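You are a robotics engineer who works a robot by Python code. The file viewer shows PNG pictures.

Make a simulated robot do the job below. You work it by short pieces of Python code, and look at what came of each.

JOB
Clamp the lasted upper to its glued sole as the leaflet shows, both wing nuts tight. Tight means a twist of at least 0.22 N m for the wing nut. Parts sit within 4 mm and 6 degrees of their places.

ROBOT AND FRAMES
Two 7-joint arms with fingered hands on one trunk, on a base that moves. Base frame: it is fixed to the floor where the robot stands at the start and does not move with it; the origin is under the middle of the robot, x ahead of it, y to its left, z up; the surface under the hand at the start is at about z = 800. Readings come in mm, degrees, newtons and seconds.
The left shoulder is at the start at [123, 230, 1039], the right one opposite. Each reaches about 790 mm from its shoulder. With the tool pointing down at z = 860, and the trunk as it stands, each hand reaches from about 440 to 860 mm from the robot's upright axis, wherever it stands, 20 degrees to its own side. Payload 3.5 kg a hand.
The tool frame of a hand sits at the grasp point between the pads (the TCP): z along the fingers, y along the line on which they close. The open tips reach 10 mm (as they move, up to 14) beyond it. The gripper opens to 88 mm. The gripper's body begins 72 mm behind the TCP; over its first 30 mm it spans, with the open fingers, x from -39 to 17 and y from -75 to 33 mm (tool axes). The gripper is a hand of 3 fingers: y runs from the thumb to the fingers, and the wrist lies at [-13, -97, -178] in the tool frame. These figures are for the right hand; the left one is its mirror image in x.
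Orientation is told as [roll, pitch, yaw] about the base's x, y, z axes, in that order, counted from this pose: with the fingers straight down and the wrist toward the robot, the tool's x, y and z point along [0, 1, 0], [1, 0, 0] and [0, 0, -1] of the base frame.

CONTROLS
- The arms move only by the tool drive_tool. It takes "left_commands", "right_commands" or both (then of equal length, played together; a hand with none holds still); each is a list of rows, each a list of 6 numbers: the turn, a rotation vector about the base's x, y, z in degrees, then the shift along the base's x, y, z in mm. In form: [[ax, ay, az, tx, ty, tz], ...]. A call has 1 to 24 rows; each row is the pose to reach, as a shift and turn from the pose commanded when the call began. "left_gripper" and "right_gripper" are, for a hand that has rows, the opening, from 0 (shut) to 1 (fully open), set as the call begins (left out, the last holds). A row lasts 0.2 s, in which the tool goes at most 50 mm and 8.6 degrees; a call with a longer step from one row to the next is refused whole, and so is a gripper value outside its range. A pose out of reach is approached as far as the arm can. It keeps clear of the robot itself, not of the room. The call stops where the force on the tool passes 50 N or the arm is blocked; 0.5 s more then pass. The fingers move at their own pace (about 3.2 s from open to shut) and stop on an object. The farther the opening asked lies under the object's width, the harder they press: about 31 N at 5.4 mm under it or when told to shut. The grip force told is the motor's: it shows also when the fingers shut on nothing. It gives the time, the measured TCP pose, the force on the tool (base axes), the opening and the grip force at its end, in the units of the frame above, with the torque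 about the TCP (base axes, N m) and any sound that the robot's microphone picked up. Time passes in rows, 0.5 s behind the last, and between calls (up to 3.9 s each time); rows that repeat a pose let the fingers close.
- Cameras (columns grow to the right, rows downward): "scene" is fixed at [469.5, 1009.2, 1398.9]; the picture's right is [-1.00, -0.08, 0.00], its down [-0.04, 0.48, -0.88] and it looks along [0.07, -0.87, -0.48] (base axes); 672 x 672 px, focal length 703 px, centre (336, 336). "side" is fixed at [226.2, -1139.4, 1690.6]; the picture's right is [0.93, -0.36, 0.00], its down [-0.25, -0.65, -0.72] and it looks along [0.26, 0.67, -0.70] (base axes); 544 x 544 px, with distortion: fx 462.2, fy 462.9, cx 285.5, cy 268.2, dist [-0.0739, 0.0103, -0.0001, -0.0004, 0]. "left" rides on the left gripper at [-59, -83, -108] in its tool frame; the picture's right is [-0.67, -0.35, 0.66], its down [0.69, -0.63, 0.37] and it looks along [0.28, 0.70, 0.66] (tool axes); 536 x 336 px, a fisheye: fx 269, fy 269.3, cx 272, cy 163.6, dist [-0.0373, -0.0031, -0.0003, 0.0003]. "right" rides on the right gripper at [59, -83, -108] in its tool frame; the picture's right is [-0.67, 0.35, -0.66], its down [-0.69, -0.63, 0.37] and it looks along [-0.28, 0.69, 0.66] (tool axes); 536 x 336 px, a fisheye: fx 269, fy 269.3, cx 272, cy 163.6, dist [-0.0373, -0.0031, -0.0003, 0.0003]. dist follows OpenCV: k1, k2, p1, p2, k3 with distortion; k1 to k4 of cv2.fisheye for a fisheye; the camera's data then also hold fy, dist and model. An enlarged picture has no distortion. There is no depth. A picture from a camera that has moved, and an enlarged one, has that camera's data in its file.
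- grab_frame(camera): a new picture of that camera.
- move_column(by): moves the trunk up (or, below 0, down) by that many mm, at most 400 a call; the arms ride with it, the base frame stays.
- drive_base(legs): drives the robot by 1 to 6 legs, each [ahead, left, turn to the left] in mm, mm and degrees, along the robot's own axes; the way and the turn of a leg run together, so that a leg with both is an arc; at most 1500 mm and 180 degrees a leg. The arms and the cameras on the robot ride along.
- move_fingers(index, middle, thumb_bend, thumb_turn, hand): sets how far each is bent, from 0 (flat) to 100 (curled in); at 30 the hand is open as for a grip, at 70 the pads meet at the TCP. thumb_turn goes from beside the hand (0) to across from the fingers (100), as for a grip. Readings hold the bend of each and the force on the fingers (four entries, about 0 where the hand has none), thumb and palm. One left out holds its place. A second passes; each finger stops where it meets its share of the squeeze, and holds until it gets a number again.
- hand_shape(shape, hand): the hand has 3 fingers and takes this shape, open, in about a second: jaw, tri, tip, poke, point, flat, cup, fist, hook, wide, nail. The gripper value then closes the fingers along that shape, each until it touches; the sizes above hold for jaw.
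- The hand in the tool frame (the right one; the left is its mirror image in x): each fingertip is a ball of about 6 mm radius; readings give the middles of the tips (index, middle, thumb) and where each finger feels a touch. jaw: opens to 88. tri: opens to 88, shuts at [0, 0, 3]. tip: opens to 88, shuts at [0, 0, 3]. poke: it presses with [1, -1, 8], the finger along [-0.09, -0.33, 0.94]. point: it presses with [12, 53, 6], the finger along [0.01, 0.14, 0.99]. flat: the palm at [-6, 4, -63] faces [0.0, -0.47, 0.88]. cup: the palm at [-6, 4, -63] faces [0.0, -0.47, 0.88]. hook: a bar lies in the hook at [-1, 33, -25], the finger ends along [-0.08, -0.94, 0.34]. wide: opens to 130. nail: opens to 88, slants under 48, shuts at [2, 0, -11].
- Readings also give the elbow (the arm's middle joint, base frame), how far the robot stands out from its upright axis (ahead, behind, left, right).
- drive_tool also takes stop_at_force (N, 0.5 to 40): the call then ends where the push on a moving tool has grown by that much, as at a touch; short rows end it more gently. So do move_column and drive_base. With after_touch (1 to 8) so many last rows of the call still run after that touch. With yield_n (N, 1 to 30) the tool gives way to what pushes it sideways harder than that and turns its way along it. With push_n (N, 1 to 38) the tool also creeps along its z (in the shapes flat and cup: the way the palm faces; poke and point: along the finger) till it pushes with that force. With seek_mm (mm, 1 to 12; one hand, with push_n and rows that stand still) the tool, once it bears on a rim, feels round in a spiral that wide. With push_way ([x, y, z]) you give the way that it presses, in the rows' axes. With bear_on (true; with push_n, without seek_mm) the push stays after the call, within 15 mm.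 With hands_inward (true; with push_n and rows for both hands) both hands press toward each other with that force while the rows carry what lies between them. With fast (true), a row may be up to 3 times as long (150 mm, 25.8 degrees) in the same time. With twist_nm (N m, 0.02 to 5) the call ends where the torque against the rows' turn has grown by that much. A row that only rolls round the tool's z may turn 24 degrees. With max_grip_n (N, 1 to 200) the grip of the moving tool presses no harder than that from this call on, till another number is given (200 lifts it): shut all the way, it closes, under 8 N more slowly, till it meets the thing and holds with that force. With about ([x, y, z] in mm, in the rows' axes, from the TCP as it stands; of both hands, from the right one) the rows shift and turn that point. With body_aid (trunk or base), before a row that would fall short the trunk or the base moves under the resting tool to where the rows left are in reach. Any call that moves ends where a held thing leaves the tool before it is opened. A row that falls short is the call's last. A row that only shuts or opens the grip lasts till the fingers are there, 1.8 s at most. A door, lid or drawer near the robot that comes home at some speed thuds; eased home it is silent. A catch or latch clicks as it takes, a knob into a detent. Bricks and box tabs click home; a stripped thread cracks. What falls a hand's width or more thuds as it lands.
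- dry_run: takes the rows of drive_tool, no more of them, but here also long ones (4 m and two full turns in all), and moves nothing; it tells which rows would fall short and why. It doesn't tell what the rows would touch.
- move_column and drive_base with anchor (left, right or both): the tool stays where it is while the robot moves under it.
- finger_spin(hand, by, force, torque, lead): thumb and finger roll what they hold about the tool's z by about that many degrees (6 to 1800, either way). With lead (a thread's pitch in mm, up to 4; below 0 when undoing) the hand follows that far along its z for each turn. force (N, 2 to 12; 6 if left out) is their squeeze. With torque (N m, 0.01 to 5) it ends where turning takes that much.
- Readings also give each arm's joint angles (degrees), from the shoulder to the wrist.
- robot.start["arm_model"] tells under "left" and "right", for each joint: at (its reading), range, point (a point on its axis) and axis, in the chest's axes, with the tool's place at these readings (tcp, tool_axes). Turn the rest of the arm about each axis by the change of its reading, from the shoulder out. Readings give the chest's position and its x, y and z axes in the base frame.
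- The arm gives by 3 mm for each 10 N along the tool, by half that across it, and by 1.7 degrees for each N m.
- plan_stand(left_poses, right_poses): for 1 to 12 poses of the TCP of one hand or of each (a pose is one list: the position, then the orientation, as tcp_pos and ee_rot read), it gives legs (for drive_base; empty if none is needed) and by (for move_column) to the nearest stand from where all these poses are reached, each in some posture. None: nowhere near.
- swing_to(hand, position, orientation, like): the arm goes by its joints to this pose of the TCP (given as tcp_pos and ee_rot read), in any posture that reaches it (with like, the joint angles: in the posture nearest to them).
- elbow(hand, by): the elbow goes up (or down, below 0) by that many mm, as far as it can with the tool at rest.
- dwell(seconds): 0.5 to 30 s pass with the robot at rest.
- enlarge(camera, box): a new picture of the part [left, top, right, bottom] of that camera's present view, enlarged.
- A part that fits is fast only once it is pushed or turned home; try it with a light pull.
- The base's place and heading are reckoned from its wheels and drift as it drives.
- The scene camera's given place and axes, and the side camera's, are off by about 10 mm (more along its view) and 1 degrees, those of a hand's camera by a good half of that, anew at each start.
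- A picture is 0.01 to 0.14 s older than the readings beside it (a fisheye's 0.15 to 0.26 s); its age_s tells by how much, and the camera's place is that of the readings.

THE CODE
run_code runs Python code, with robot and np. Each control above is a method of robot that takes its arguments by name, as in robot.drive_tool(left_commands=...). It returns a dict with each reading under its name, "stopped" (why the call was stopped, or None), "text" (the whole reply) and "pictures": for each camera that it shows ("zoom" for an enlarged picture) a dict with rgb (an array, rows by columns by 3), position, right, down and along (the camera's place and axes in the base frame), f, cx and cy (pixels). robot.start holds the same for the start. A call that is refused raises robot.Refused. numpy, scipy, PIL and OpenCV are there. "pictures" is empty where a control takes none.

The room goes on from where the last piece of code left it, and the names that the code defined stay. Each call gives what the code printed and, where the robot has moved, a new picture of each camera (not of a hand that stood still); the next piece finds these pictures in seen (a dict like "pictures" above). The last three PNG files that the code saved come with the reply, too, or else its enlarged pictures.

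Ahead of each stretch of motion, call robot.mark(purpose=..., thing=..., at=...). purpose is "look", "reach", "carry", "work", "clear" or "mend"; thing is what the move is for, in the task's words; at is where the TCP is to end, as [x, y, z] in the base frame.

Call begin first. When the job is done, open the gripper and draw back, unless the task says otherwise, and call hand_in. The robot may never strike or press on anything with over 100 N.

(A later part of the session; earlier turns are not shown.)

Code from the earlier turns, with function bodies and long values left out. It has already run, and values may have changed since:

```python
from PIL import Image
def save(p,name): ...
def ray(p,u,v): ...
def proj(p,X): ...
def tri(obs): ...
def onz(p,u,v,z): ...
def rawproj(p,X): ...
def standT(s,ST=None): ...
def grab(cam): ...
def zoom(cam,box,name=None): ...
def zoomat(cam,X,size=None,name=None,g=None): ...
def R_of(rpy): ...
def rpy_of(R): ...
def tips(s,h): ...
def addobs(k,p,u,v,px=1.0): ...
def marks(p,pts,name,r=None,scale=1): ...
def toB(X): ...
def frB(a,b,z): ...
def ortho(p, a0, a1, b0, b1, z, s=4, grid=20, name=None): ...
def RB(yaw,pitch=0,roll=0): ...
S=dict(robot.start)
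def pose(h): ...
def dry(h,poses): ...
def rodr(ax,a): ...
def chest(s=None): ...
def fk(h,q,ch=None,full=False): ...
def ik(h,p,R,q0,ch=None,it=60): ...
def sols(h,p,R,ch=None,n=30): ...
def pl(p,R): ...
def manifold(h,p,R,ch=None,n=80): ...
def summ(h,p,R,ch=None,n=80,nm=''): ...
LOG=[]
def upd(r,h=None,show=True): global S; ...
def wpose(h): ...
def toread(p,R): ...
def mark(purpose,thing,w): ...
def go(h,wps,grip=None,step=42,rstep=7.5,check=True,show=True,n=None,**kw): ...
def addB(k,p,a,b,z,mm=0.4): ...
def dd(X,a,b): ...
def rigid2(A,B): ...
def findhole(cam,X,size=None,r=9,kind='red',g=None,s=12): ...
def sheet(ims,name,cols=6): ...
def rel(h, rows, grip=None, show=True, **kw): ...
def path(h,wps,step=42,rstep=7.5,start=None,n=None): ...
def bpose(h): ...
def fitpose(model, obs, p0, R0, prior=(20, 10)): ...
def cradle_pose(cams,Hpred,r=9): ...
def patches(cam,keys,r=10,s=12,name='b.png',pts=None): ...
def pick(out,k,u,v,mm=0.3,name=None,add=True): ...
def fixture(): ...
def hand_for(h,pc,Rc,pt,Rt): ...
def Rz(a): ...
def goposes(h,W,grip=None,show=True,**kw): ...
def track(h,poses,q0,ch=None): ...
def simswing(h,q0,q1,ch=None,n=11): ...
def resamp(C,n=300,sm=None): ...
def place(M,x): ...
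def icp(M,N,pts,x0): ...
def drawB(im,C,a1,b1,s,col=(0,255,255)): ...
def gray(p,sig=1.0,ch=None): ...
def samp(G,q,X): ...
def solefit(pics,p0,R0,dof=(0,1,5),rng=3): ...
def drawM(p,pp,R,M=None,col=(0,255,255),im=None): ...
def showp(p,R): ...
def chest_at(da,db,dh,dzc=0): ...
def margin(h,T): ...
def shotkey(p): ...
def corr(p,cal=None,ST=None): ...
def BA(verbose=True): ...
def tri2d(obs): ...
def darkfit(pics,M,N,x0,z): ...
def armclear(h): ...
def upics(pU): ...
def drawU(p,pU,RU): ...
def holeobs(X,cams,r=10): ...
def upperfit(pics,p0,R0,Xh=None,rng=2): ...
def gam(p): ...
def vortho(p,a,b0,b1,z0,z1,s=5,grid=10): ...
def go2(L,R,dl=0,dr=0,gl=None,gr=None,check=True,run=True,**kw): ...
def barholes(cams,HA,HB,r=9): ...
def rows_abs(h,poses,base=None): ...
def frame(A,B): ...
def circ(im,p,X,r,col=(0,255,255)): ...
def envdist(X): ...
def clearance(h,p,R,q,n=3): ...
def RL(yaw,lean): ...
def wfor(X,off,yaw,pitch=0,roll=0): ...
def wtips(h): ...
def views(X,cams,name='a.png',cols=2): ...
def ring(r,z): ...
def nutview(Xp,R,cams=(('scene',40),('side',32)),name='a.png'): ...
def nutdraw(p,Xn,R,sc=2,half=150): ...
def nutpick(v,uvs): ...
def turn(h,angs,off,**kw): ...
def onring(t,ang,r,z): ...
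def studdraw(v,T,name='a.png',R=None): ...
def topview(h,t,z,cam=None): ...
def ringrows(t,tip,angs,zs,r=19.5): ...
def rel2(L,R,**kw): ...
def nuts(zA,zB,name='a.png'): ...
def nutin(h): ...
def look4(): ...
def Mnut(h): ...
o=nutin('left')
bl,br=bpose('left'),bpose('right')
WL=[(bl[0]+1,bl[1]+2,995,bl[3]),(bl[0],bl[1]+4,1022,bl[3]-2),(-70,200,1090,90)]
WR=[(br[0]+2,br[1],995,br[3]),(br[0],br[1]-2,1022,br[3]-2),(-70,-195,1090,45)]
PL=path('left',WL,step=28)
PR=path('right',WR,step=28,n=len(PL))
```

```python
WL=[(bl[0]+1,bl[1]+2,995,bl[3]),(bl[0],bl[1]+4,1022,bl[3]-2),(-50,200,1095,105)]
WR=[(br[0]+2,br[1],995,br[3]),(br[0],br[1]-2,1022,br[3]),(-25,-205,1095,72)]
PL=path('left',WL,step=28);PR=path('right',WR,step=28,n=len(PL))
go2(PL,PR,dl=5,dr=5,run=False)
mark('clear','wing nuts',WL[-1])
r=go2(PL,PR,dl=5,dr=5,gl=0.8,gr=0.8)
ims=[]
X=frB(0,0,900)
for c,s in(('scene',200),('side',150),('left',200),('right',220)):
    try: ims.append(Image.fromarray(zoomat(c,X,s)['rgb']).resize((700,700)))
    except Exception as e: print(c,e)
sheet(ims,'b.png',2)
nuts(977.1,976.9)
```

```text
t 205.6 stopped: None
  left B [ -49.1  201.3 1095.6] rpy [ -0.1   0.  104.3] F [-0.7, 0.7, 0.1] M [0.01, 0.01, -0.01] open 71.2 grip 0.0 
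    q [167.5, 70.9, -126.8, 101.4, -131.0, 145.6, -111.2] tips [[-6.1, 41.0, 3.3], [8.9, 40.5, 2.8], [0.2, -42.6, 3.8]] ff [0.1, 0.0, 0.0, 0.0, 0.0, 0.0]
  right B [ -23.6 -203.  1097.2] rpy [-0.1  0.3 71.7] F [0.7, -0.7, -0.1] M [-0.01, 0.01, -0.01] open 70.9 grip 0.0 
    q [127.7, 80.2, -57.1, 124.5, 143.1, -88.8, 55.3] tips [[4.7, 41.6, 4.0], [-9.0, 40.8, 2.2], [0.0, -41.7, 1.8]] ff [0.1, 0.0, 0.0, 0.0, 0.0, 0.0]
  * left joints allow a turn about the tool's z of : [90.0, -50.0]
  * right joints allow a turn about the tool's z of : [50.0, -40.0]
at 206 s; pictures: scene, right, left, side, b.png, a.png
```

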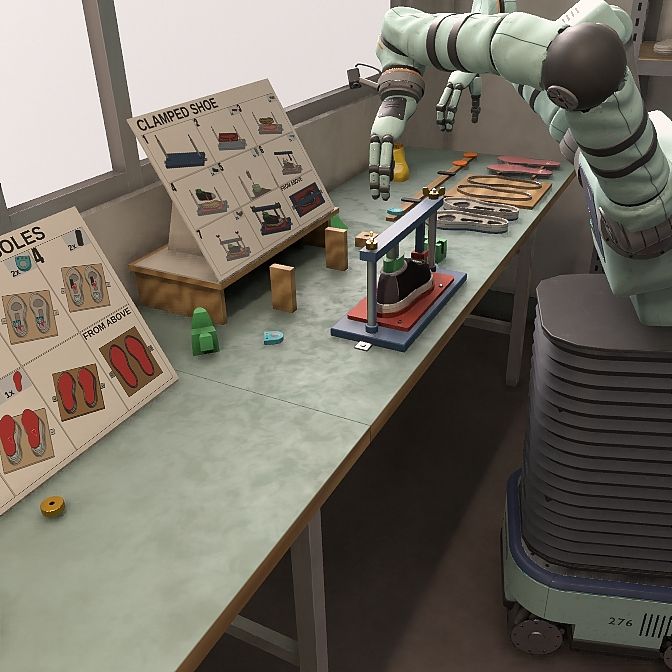

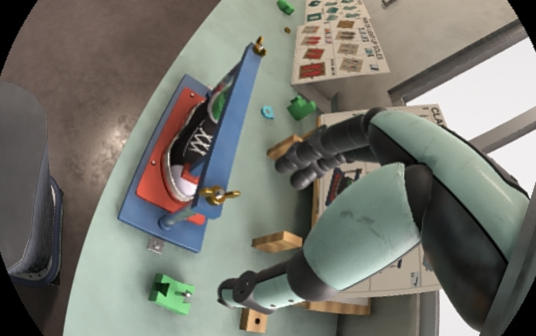

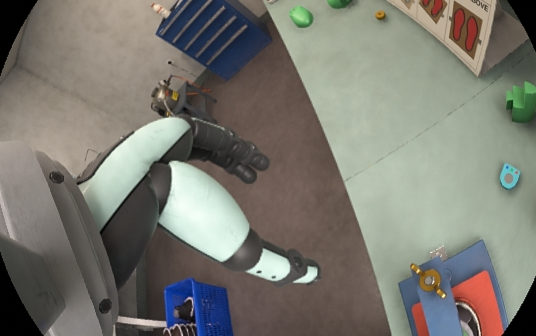

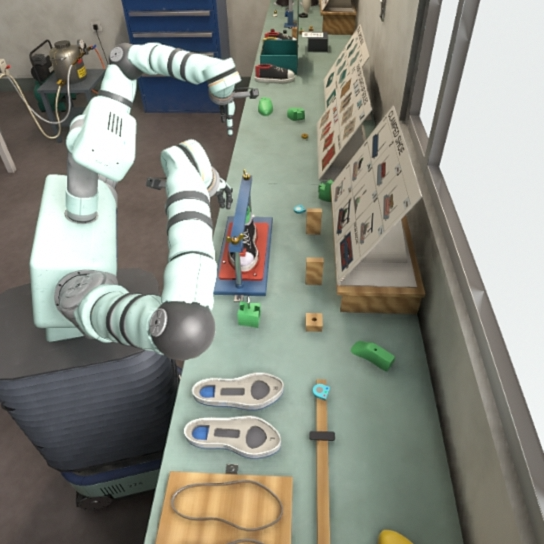

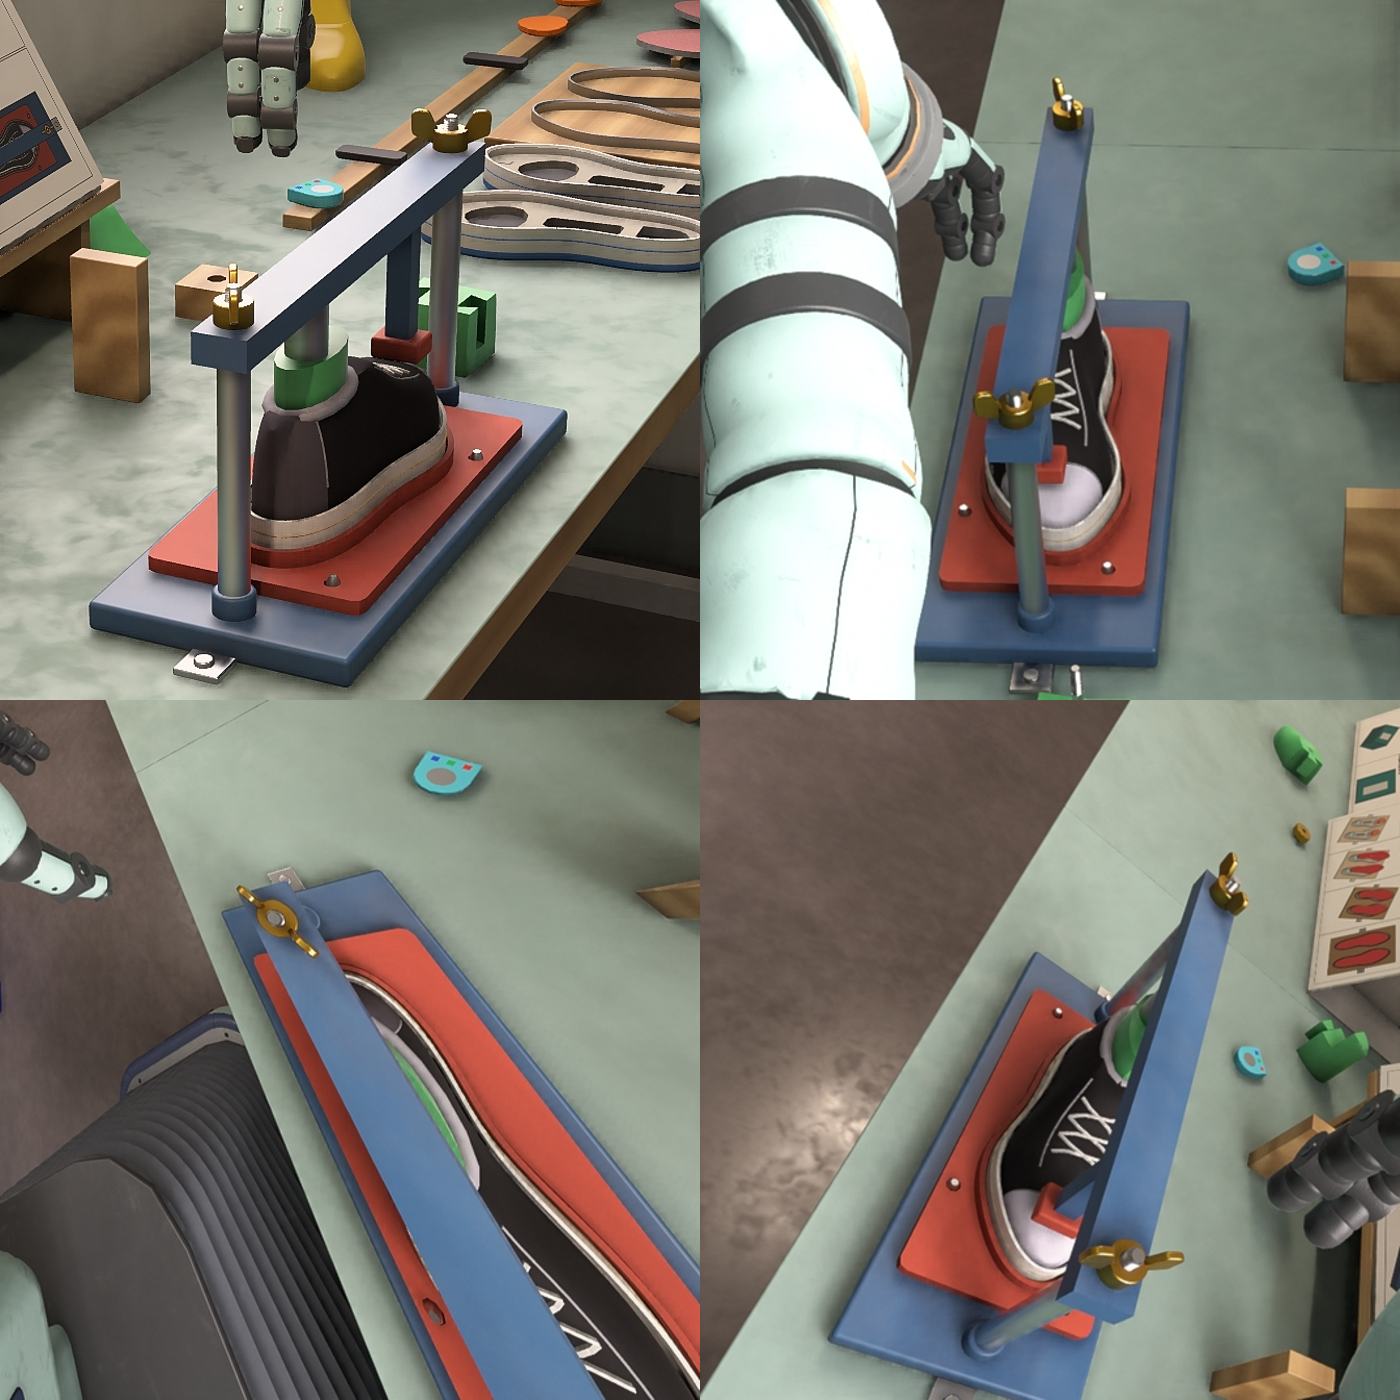

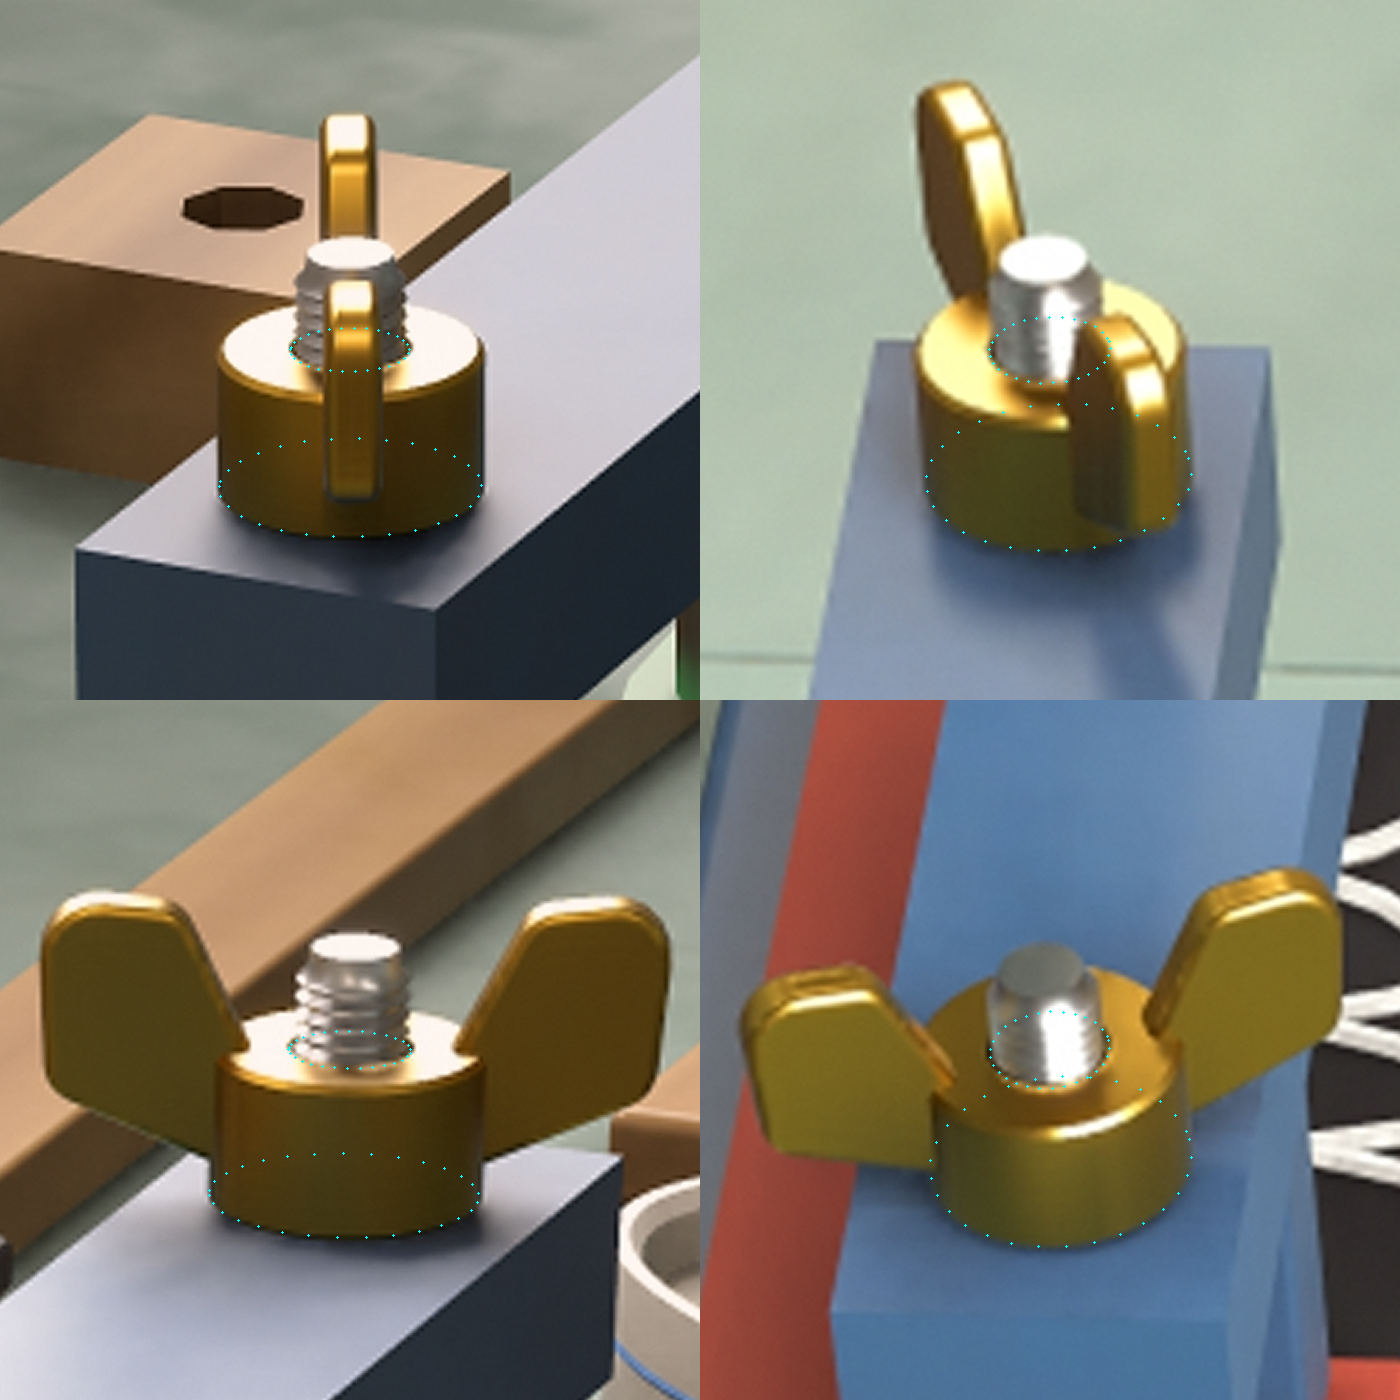

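```python
z=robot.enlarge(camera='scene',box=[125,75,345,295])['pictures']['zoom']['rgb']
Image.fromarray(z).resize((1100,1100),Image.LANCZOS).save('a.png')
ims=[]
for c in('scene','side'):
    a=robot.start['pictures'][c]['rgb'];b=robot.grab_frame(camera=c)['pictures'][c]['rgb']
    d=np.clip(np.abs(a.astype(int)-b.astype(int))*3,0,255).astype(np.uint8)
    ims+=[Image.fromarray(x).resize((600,600)) for x in(a,b,d)]
sheet(ims,'b.png',3)
ims=[Image.fromarray(zoomat(c,frB(*X),s)['rgb']).resize((650,650)) for c,X,s in(('scene',(0,70,925),70),('scene',(0,60,845),110),('side',(0,-75,880),45),('right',(0,-70,880),80))]
sheet(ims,'c.png',2)
print([ (l.get('time'),k,v) for l in LOG for k,v in l.items() if 'sound' in k or 'hear' in k])
```

```text
[]
at 206 s; pictures: a.png, b.png, c.png
```

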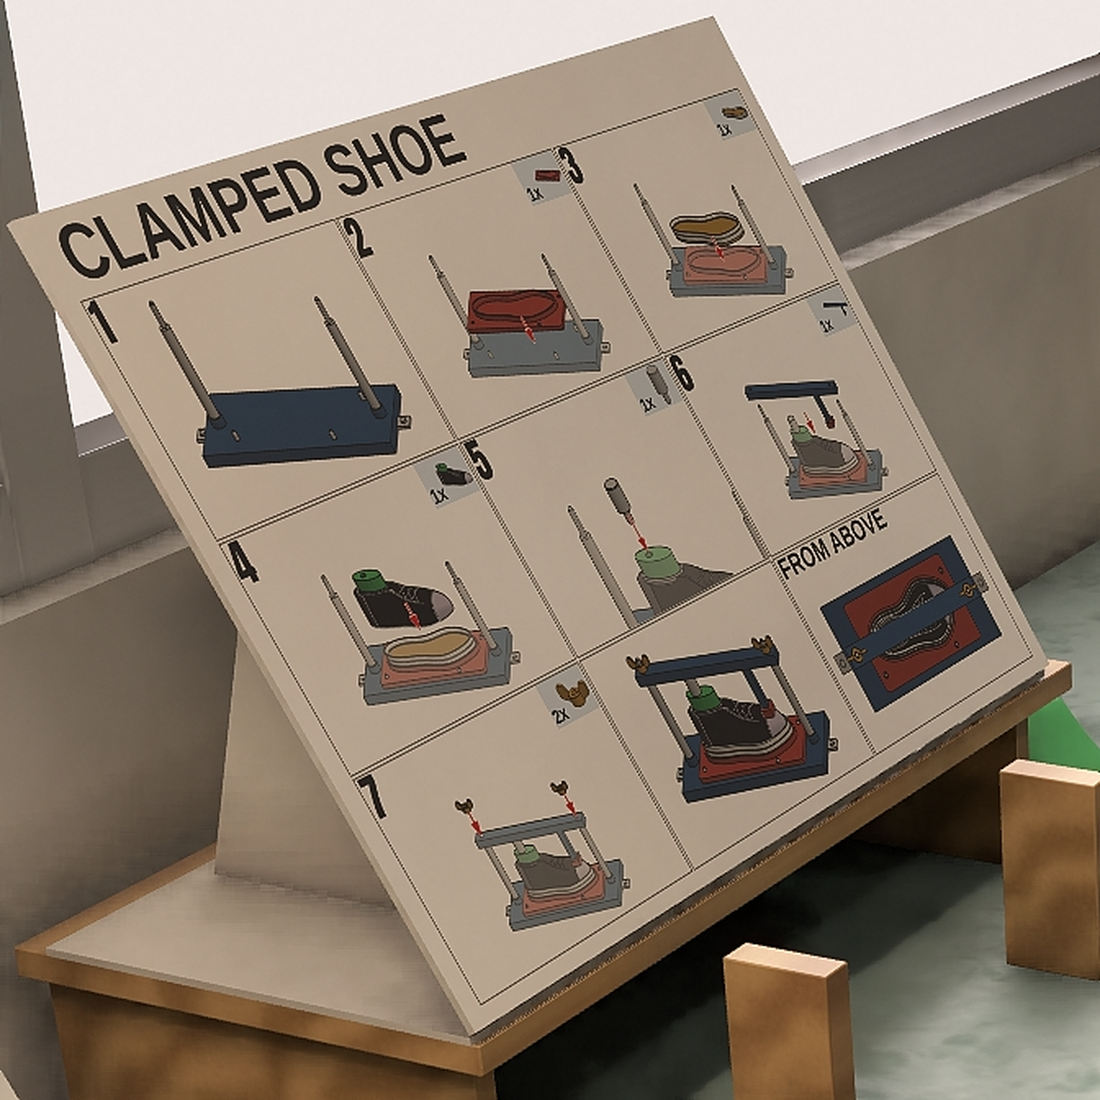

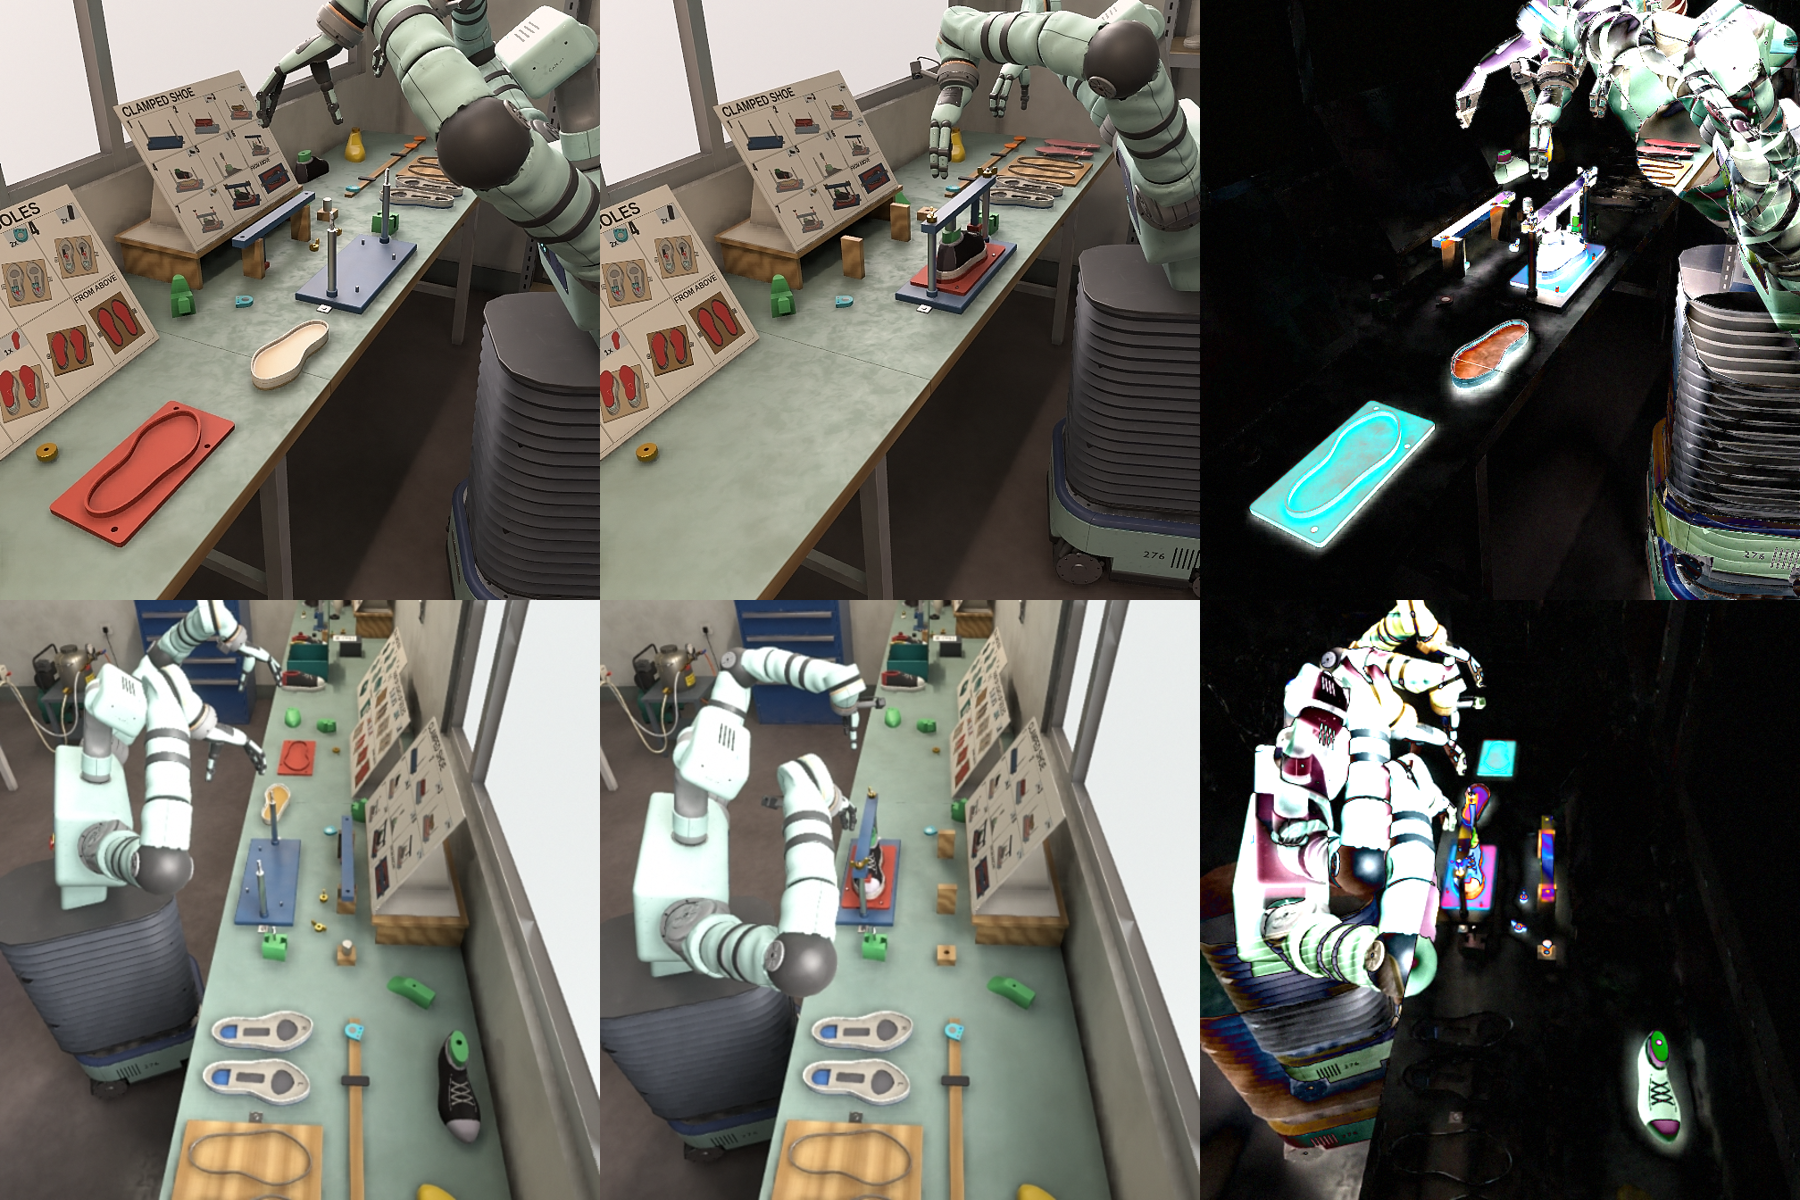

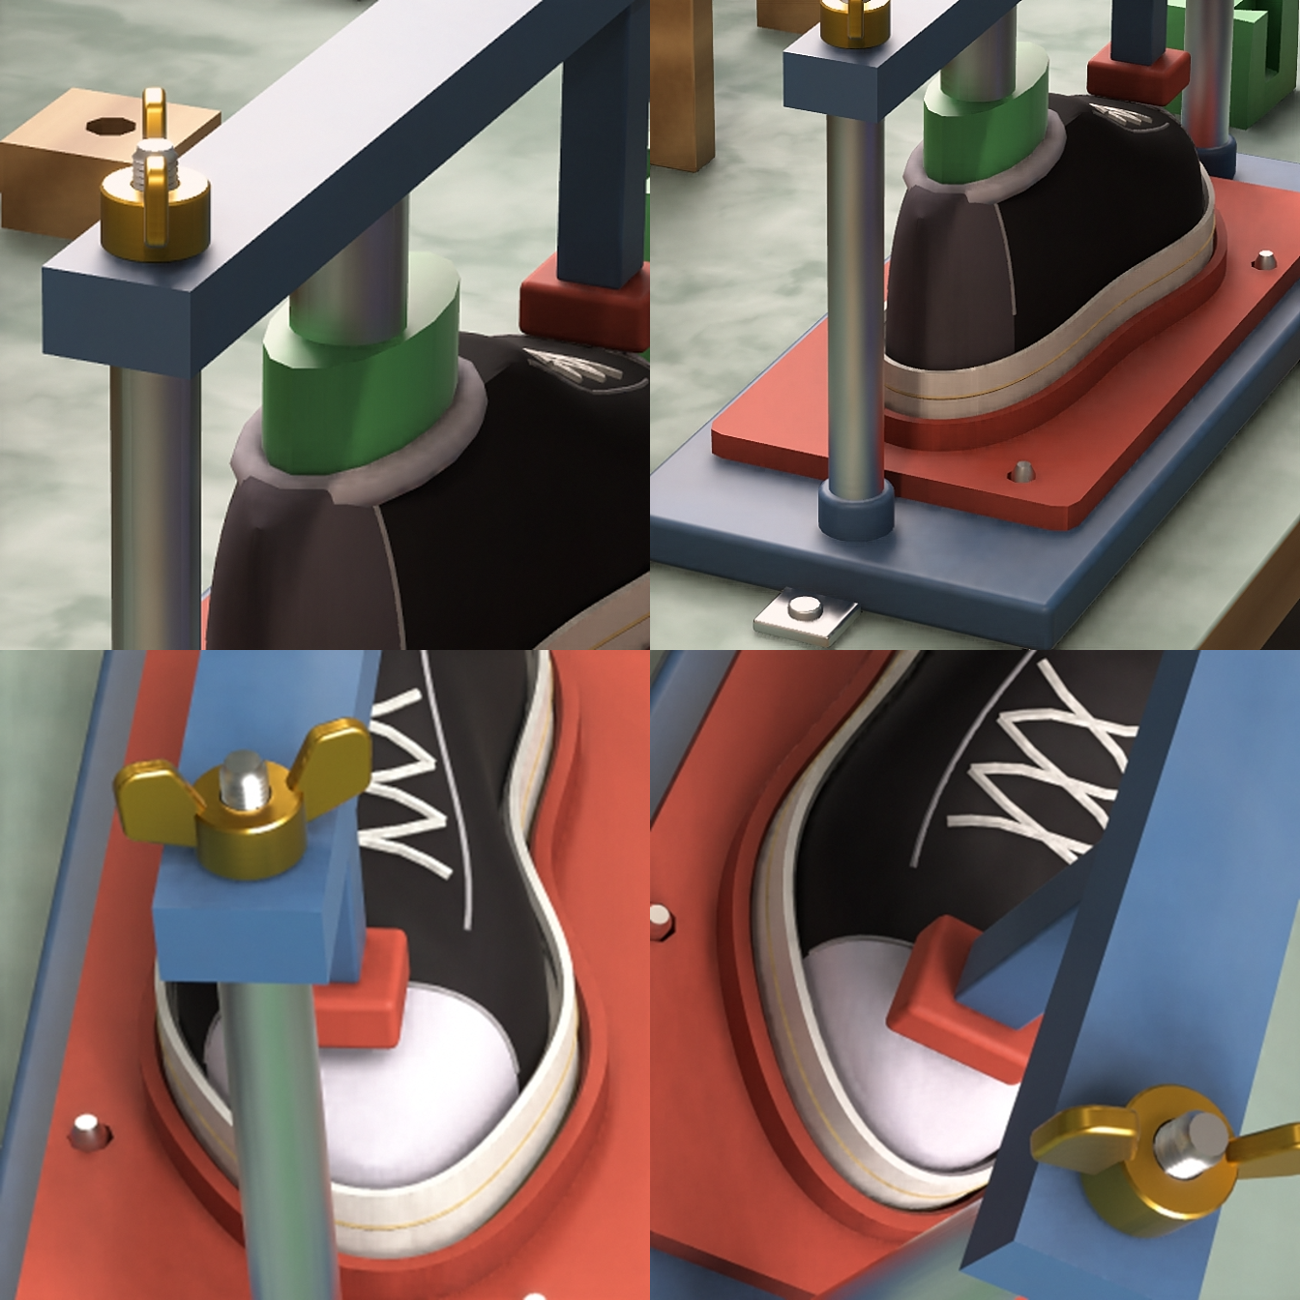

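Request:
hand_in()

```text
Handed in.
```

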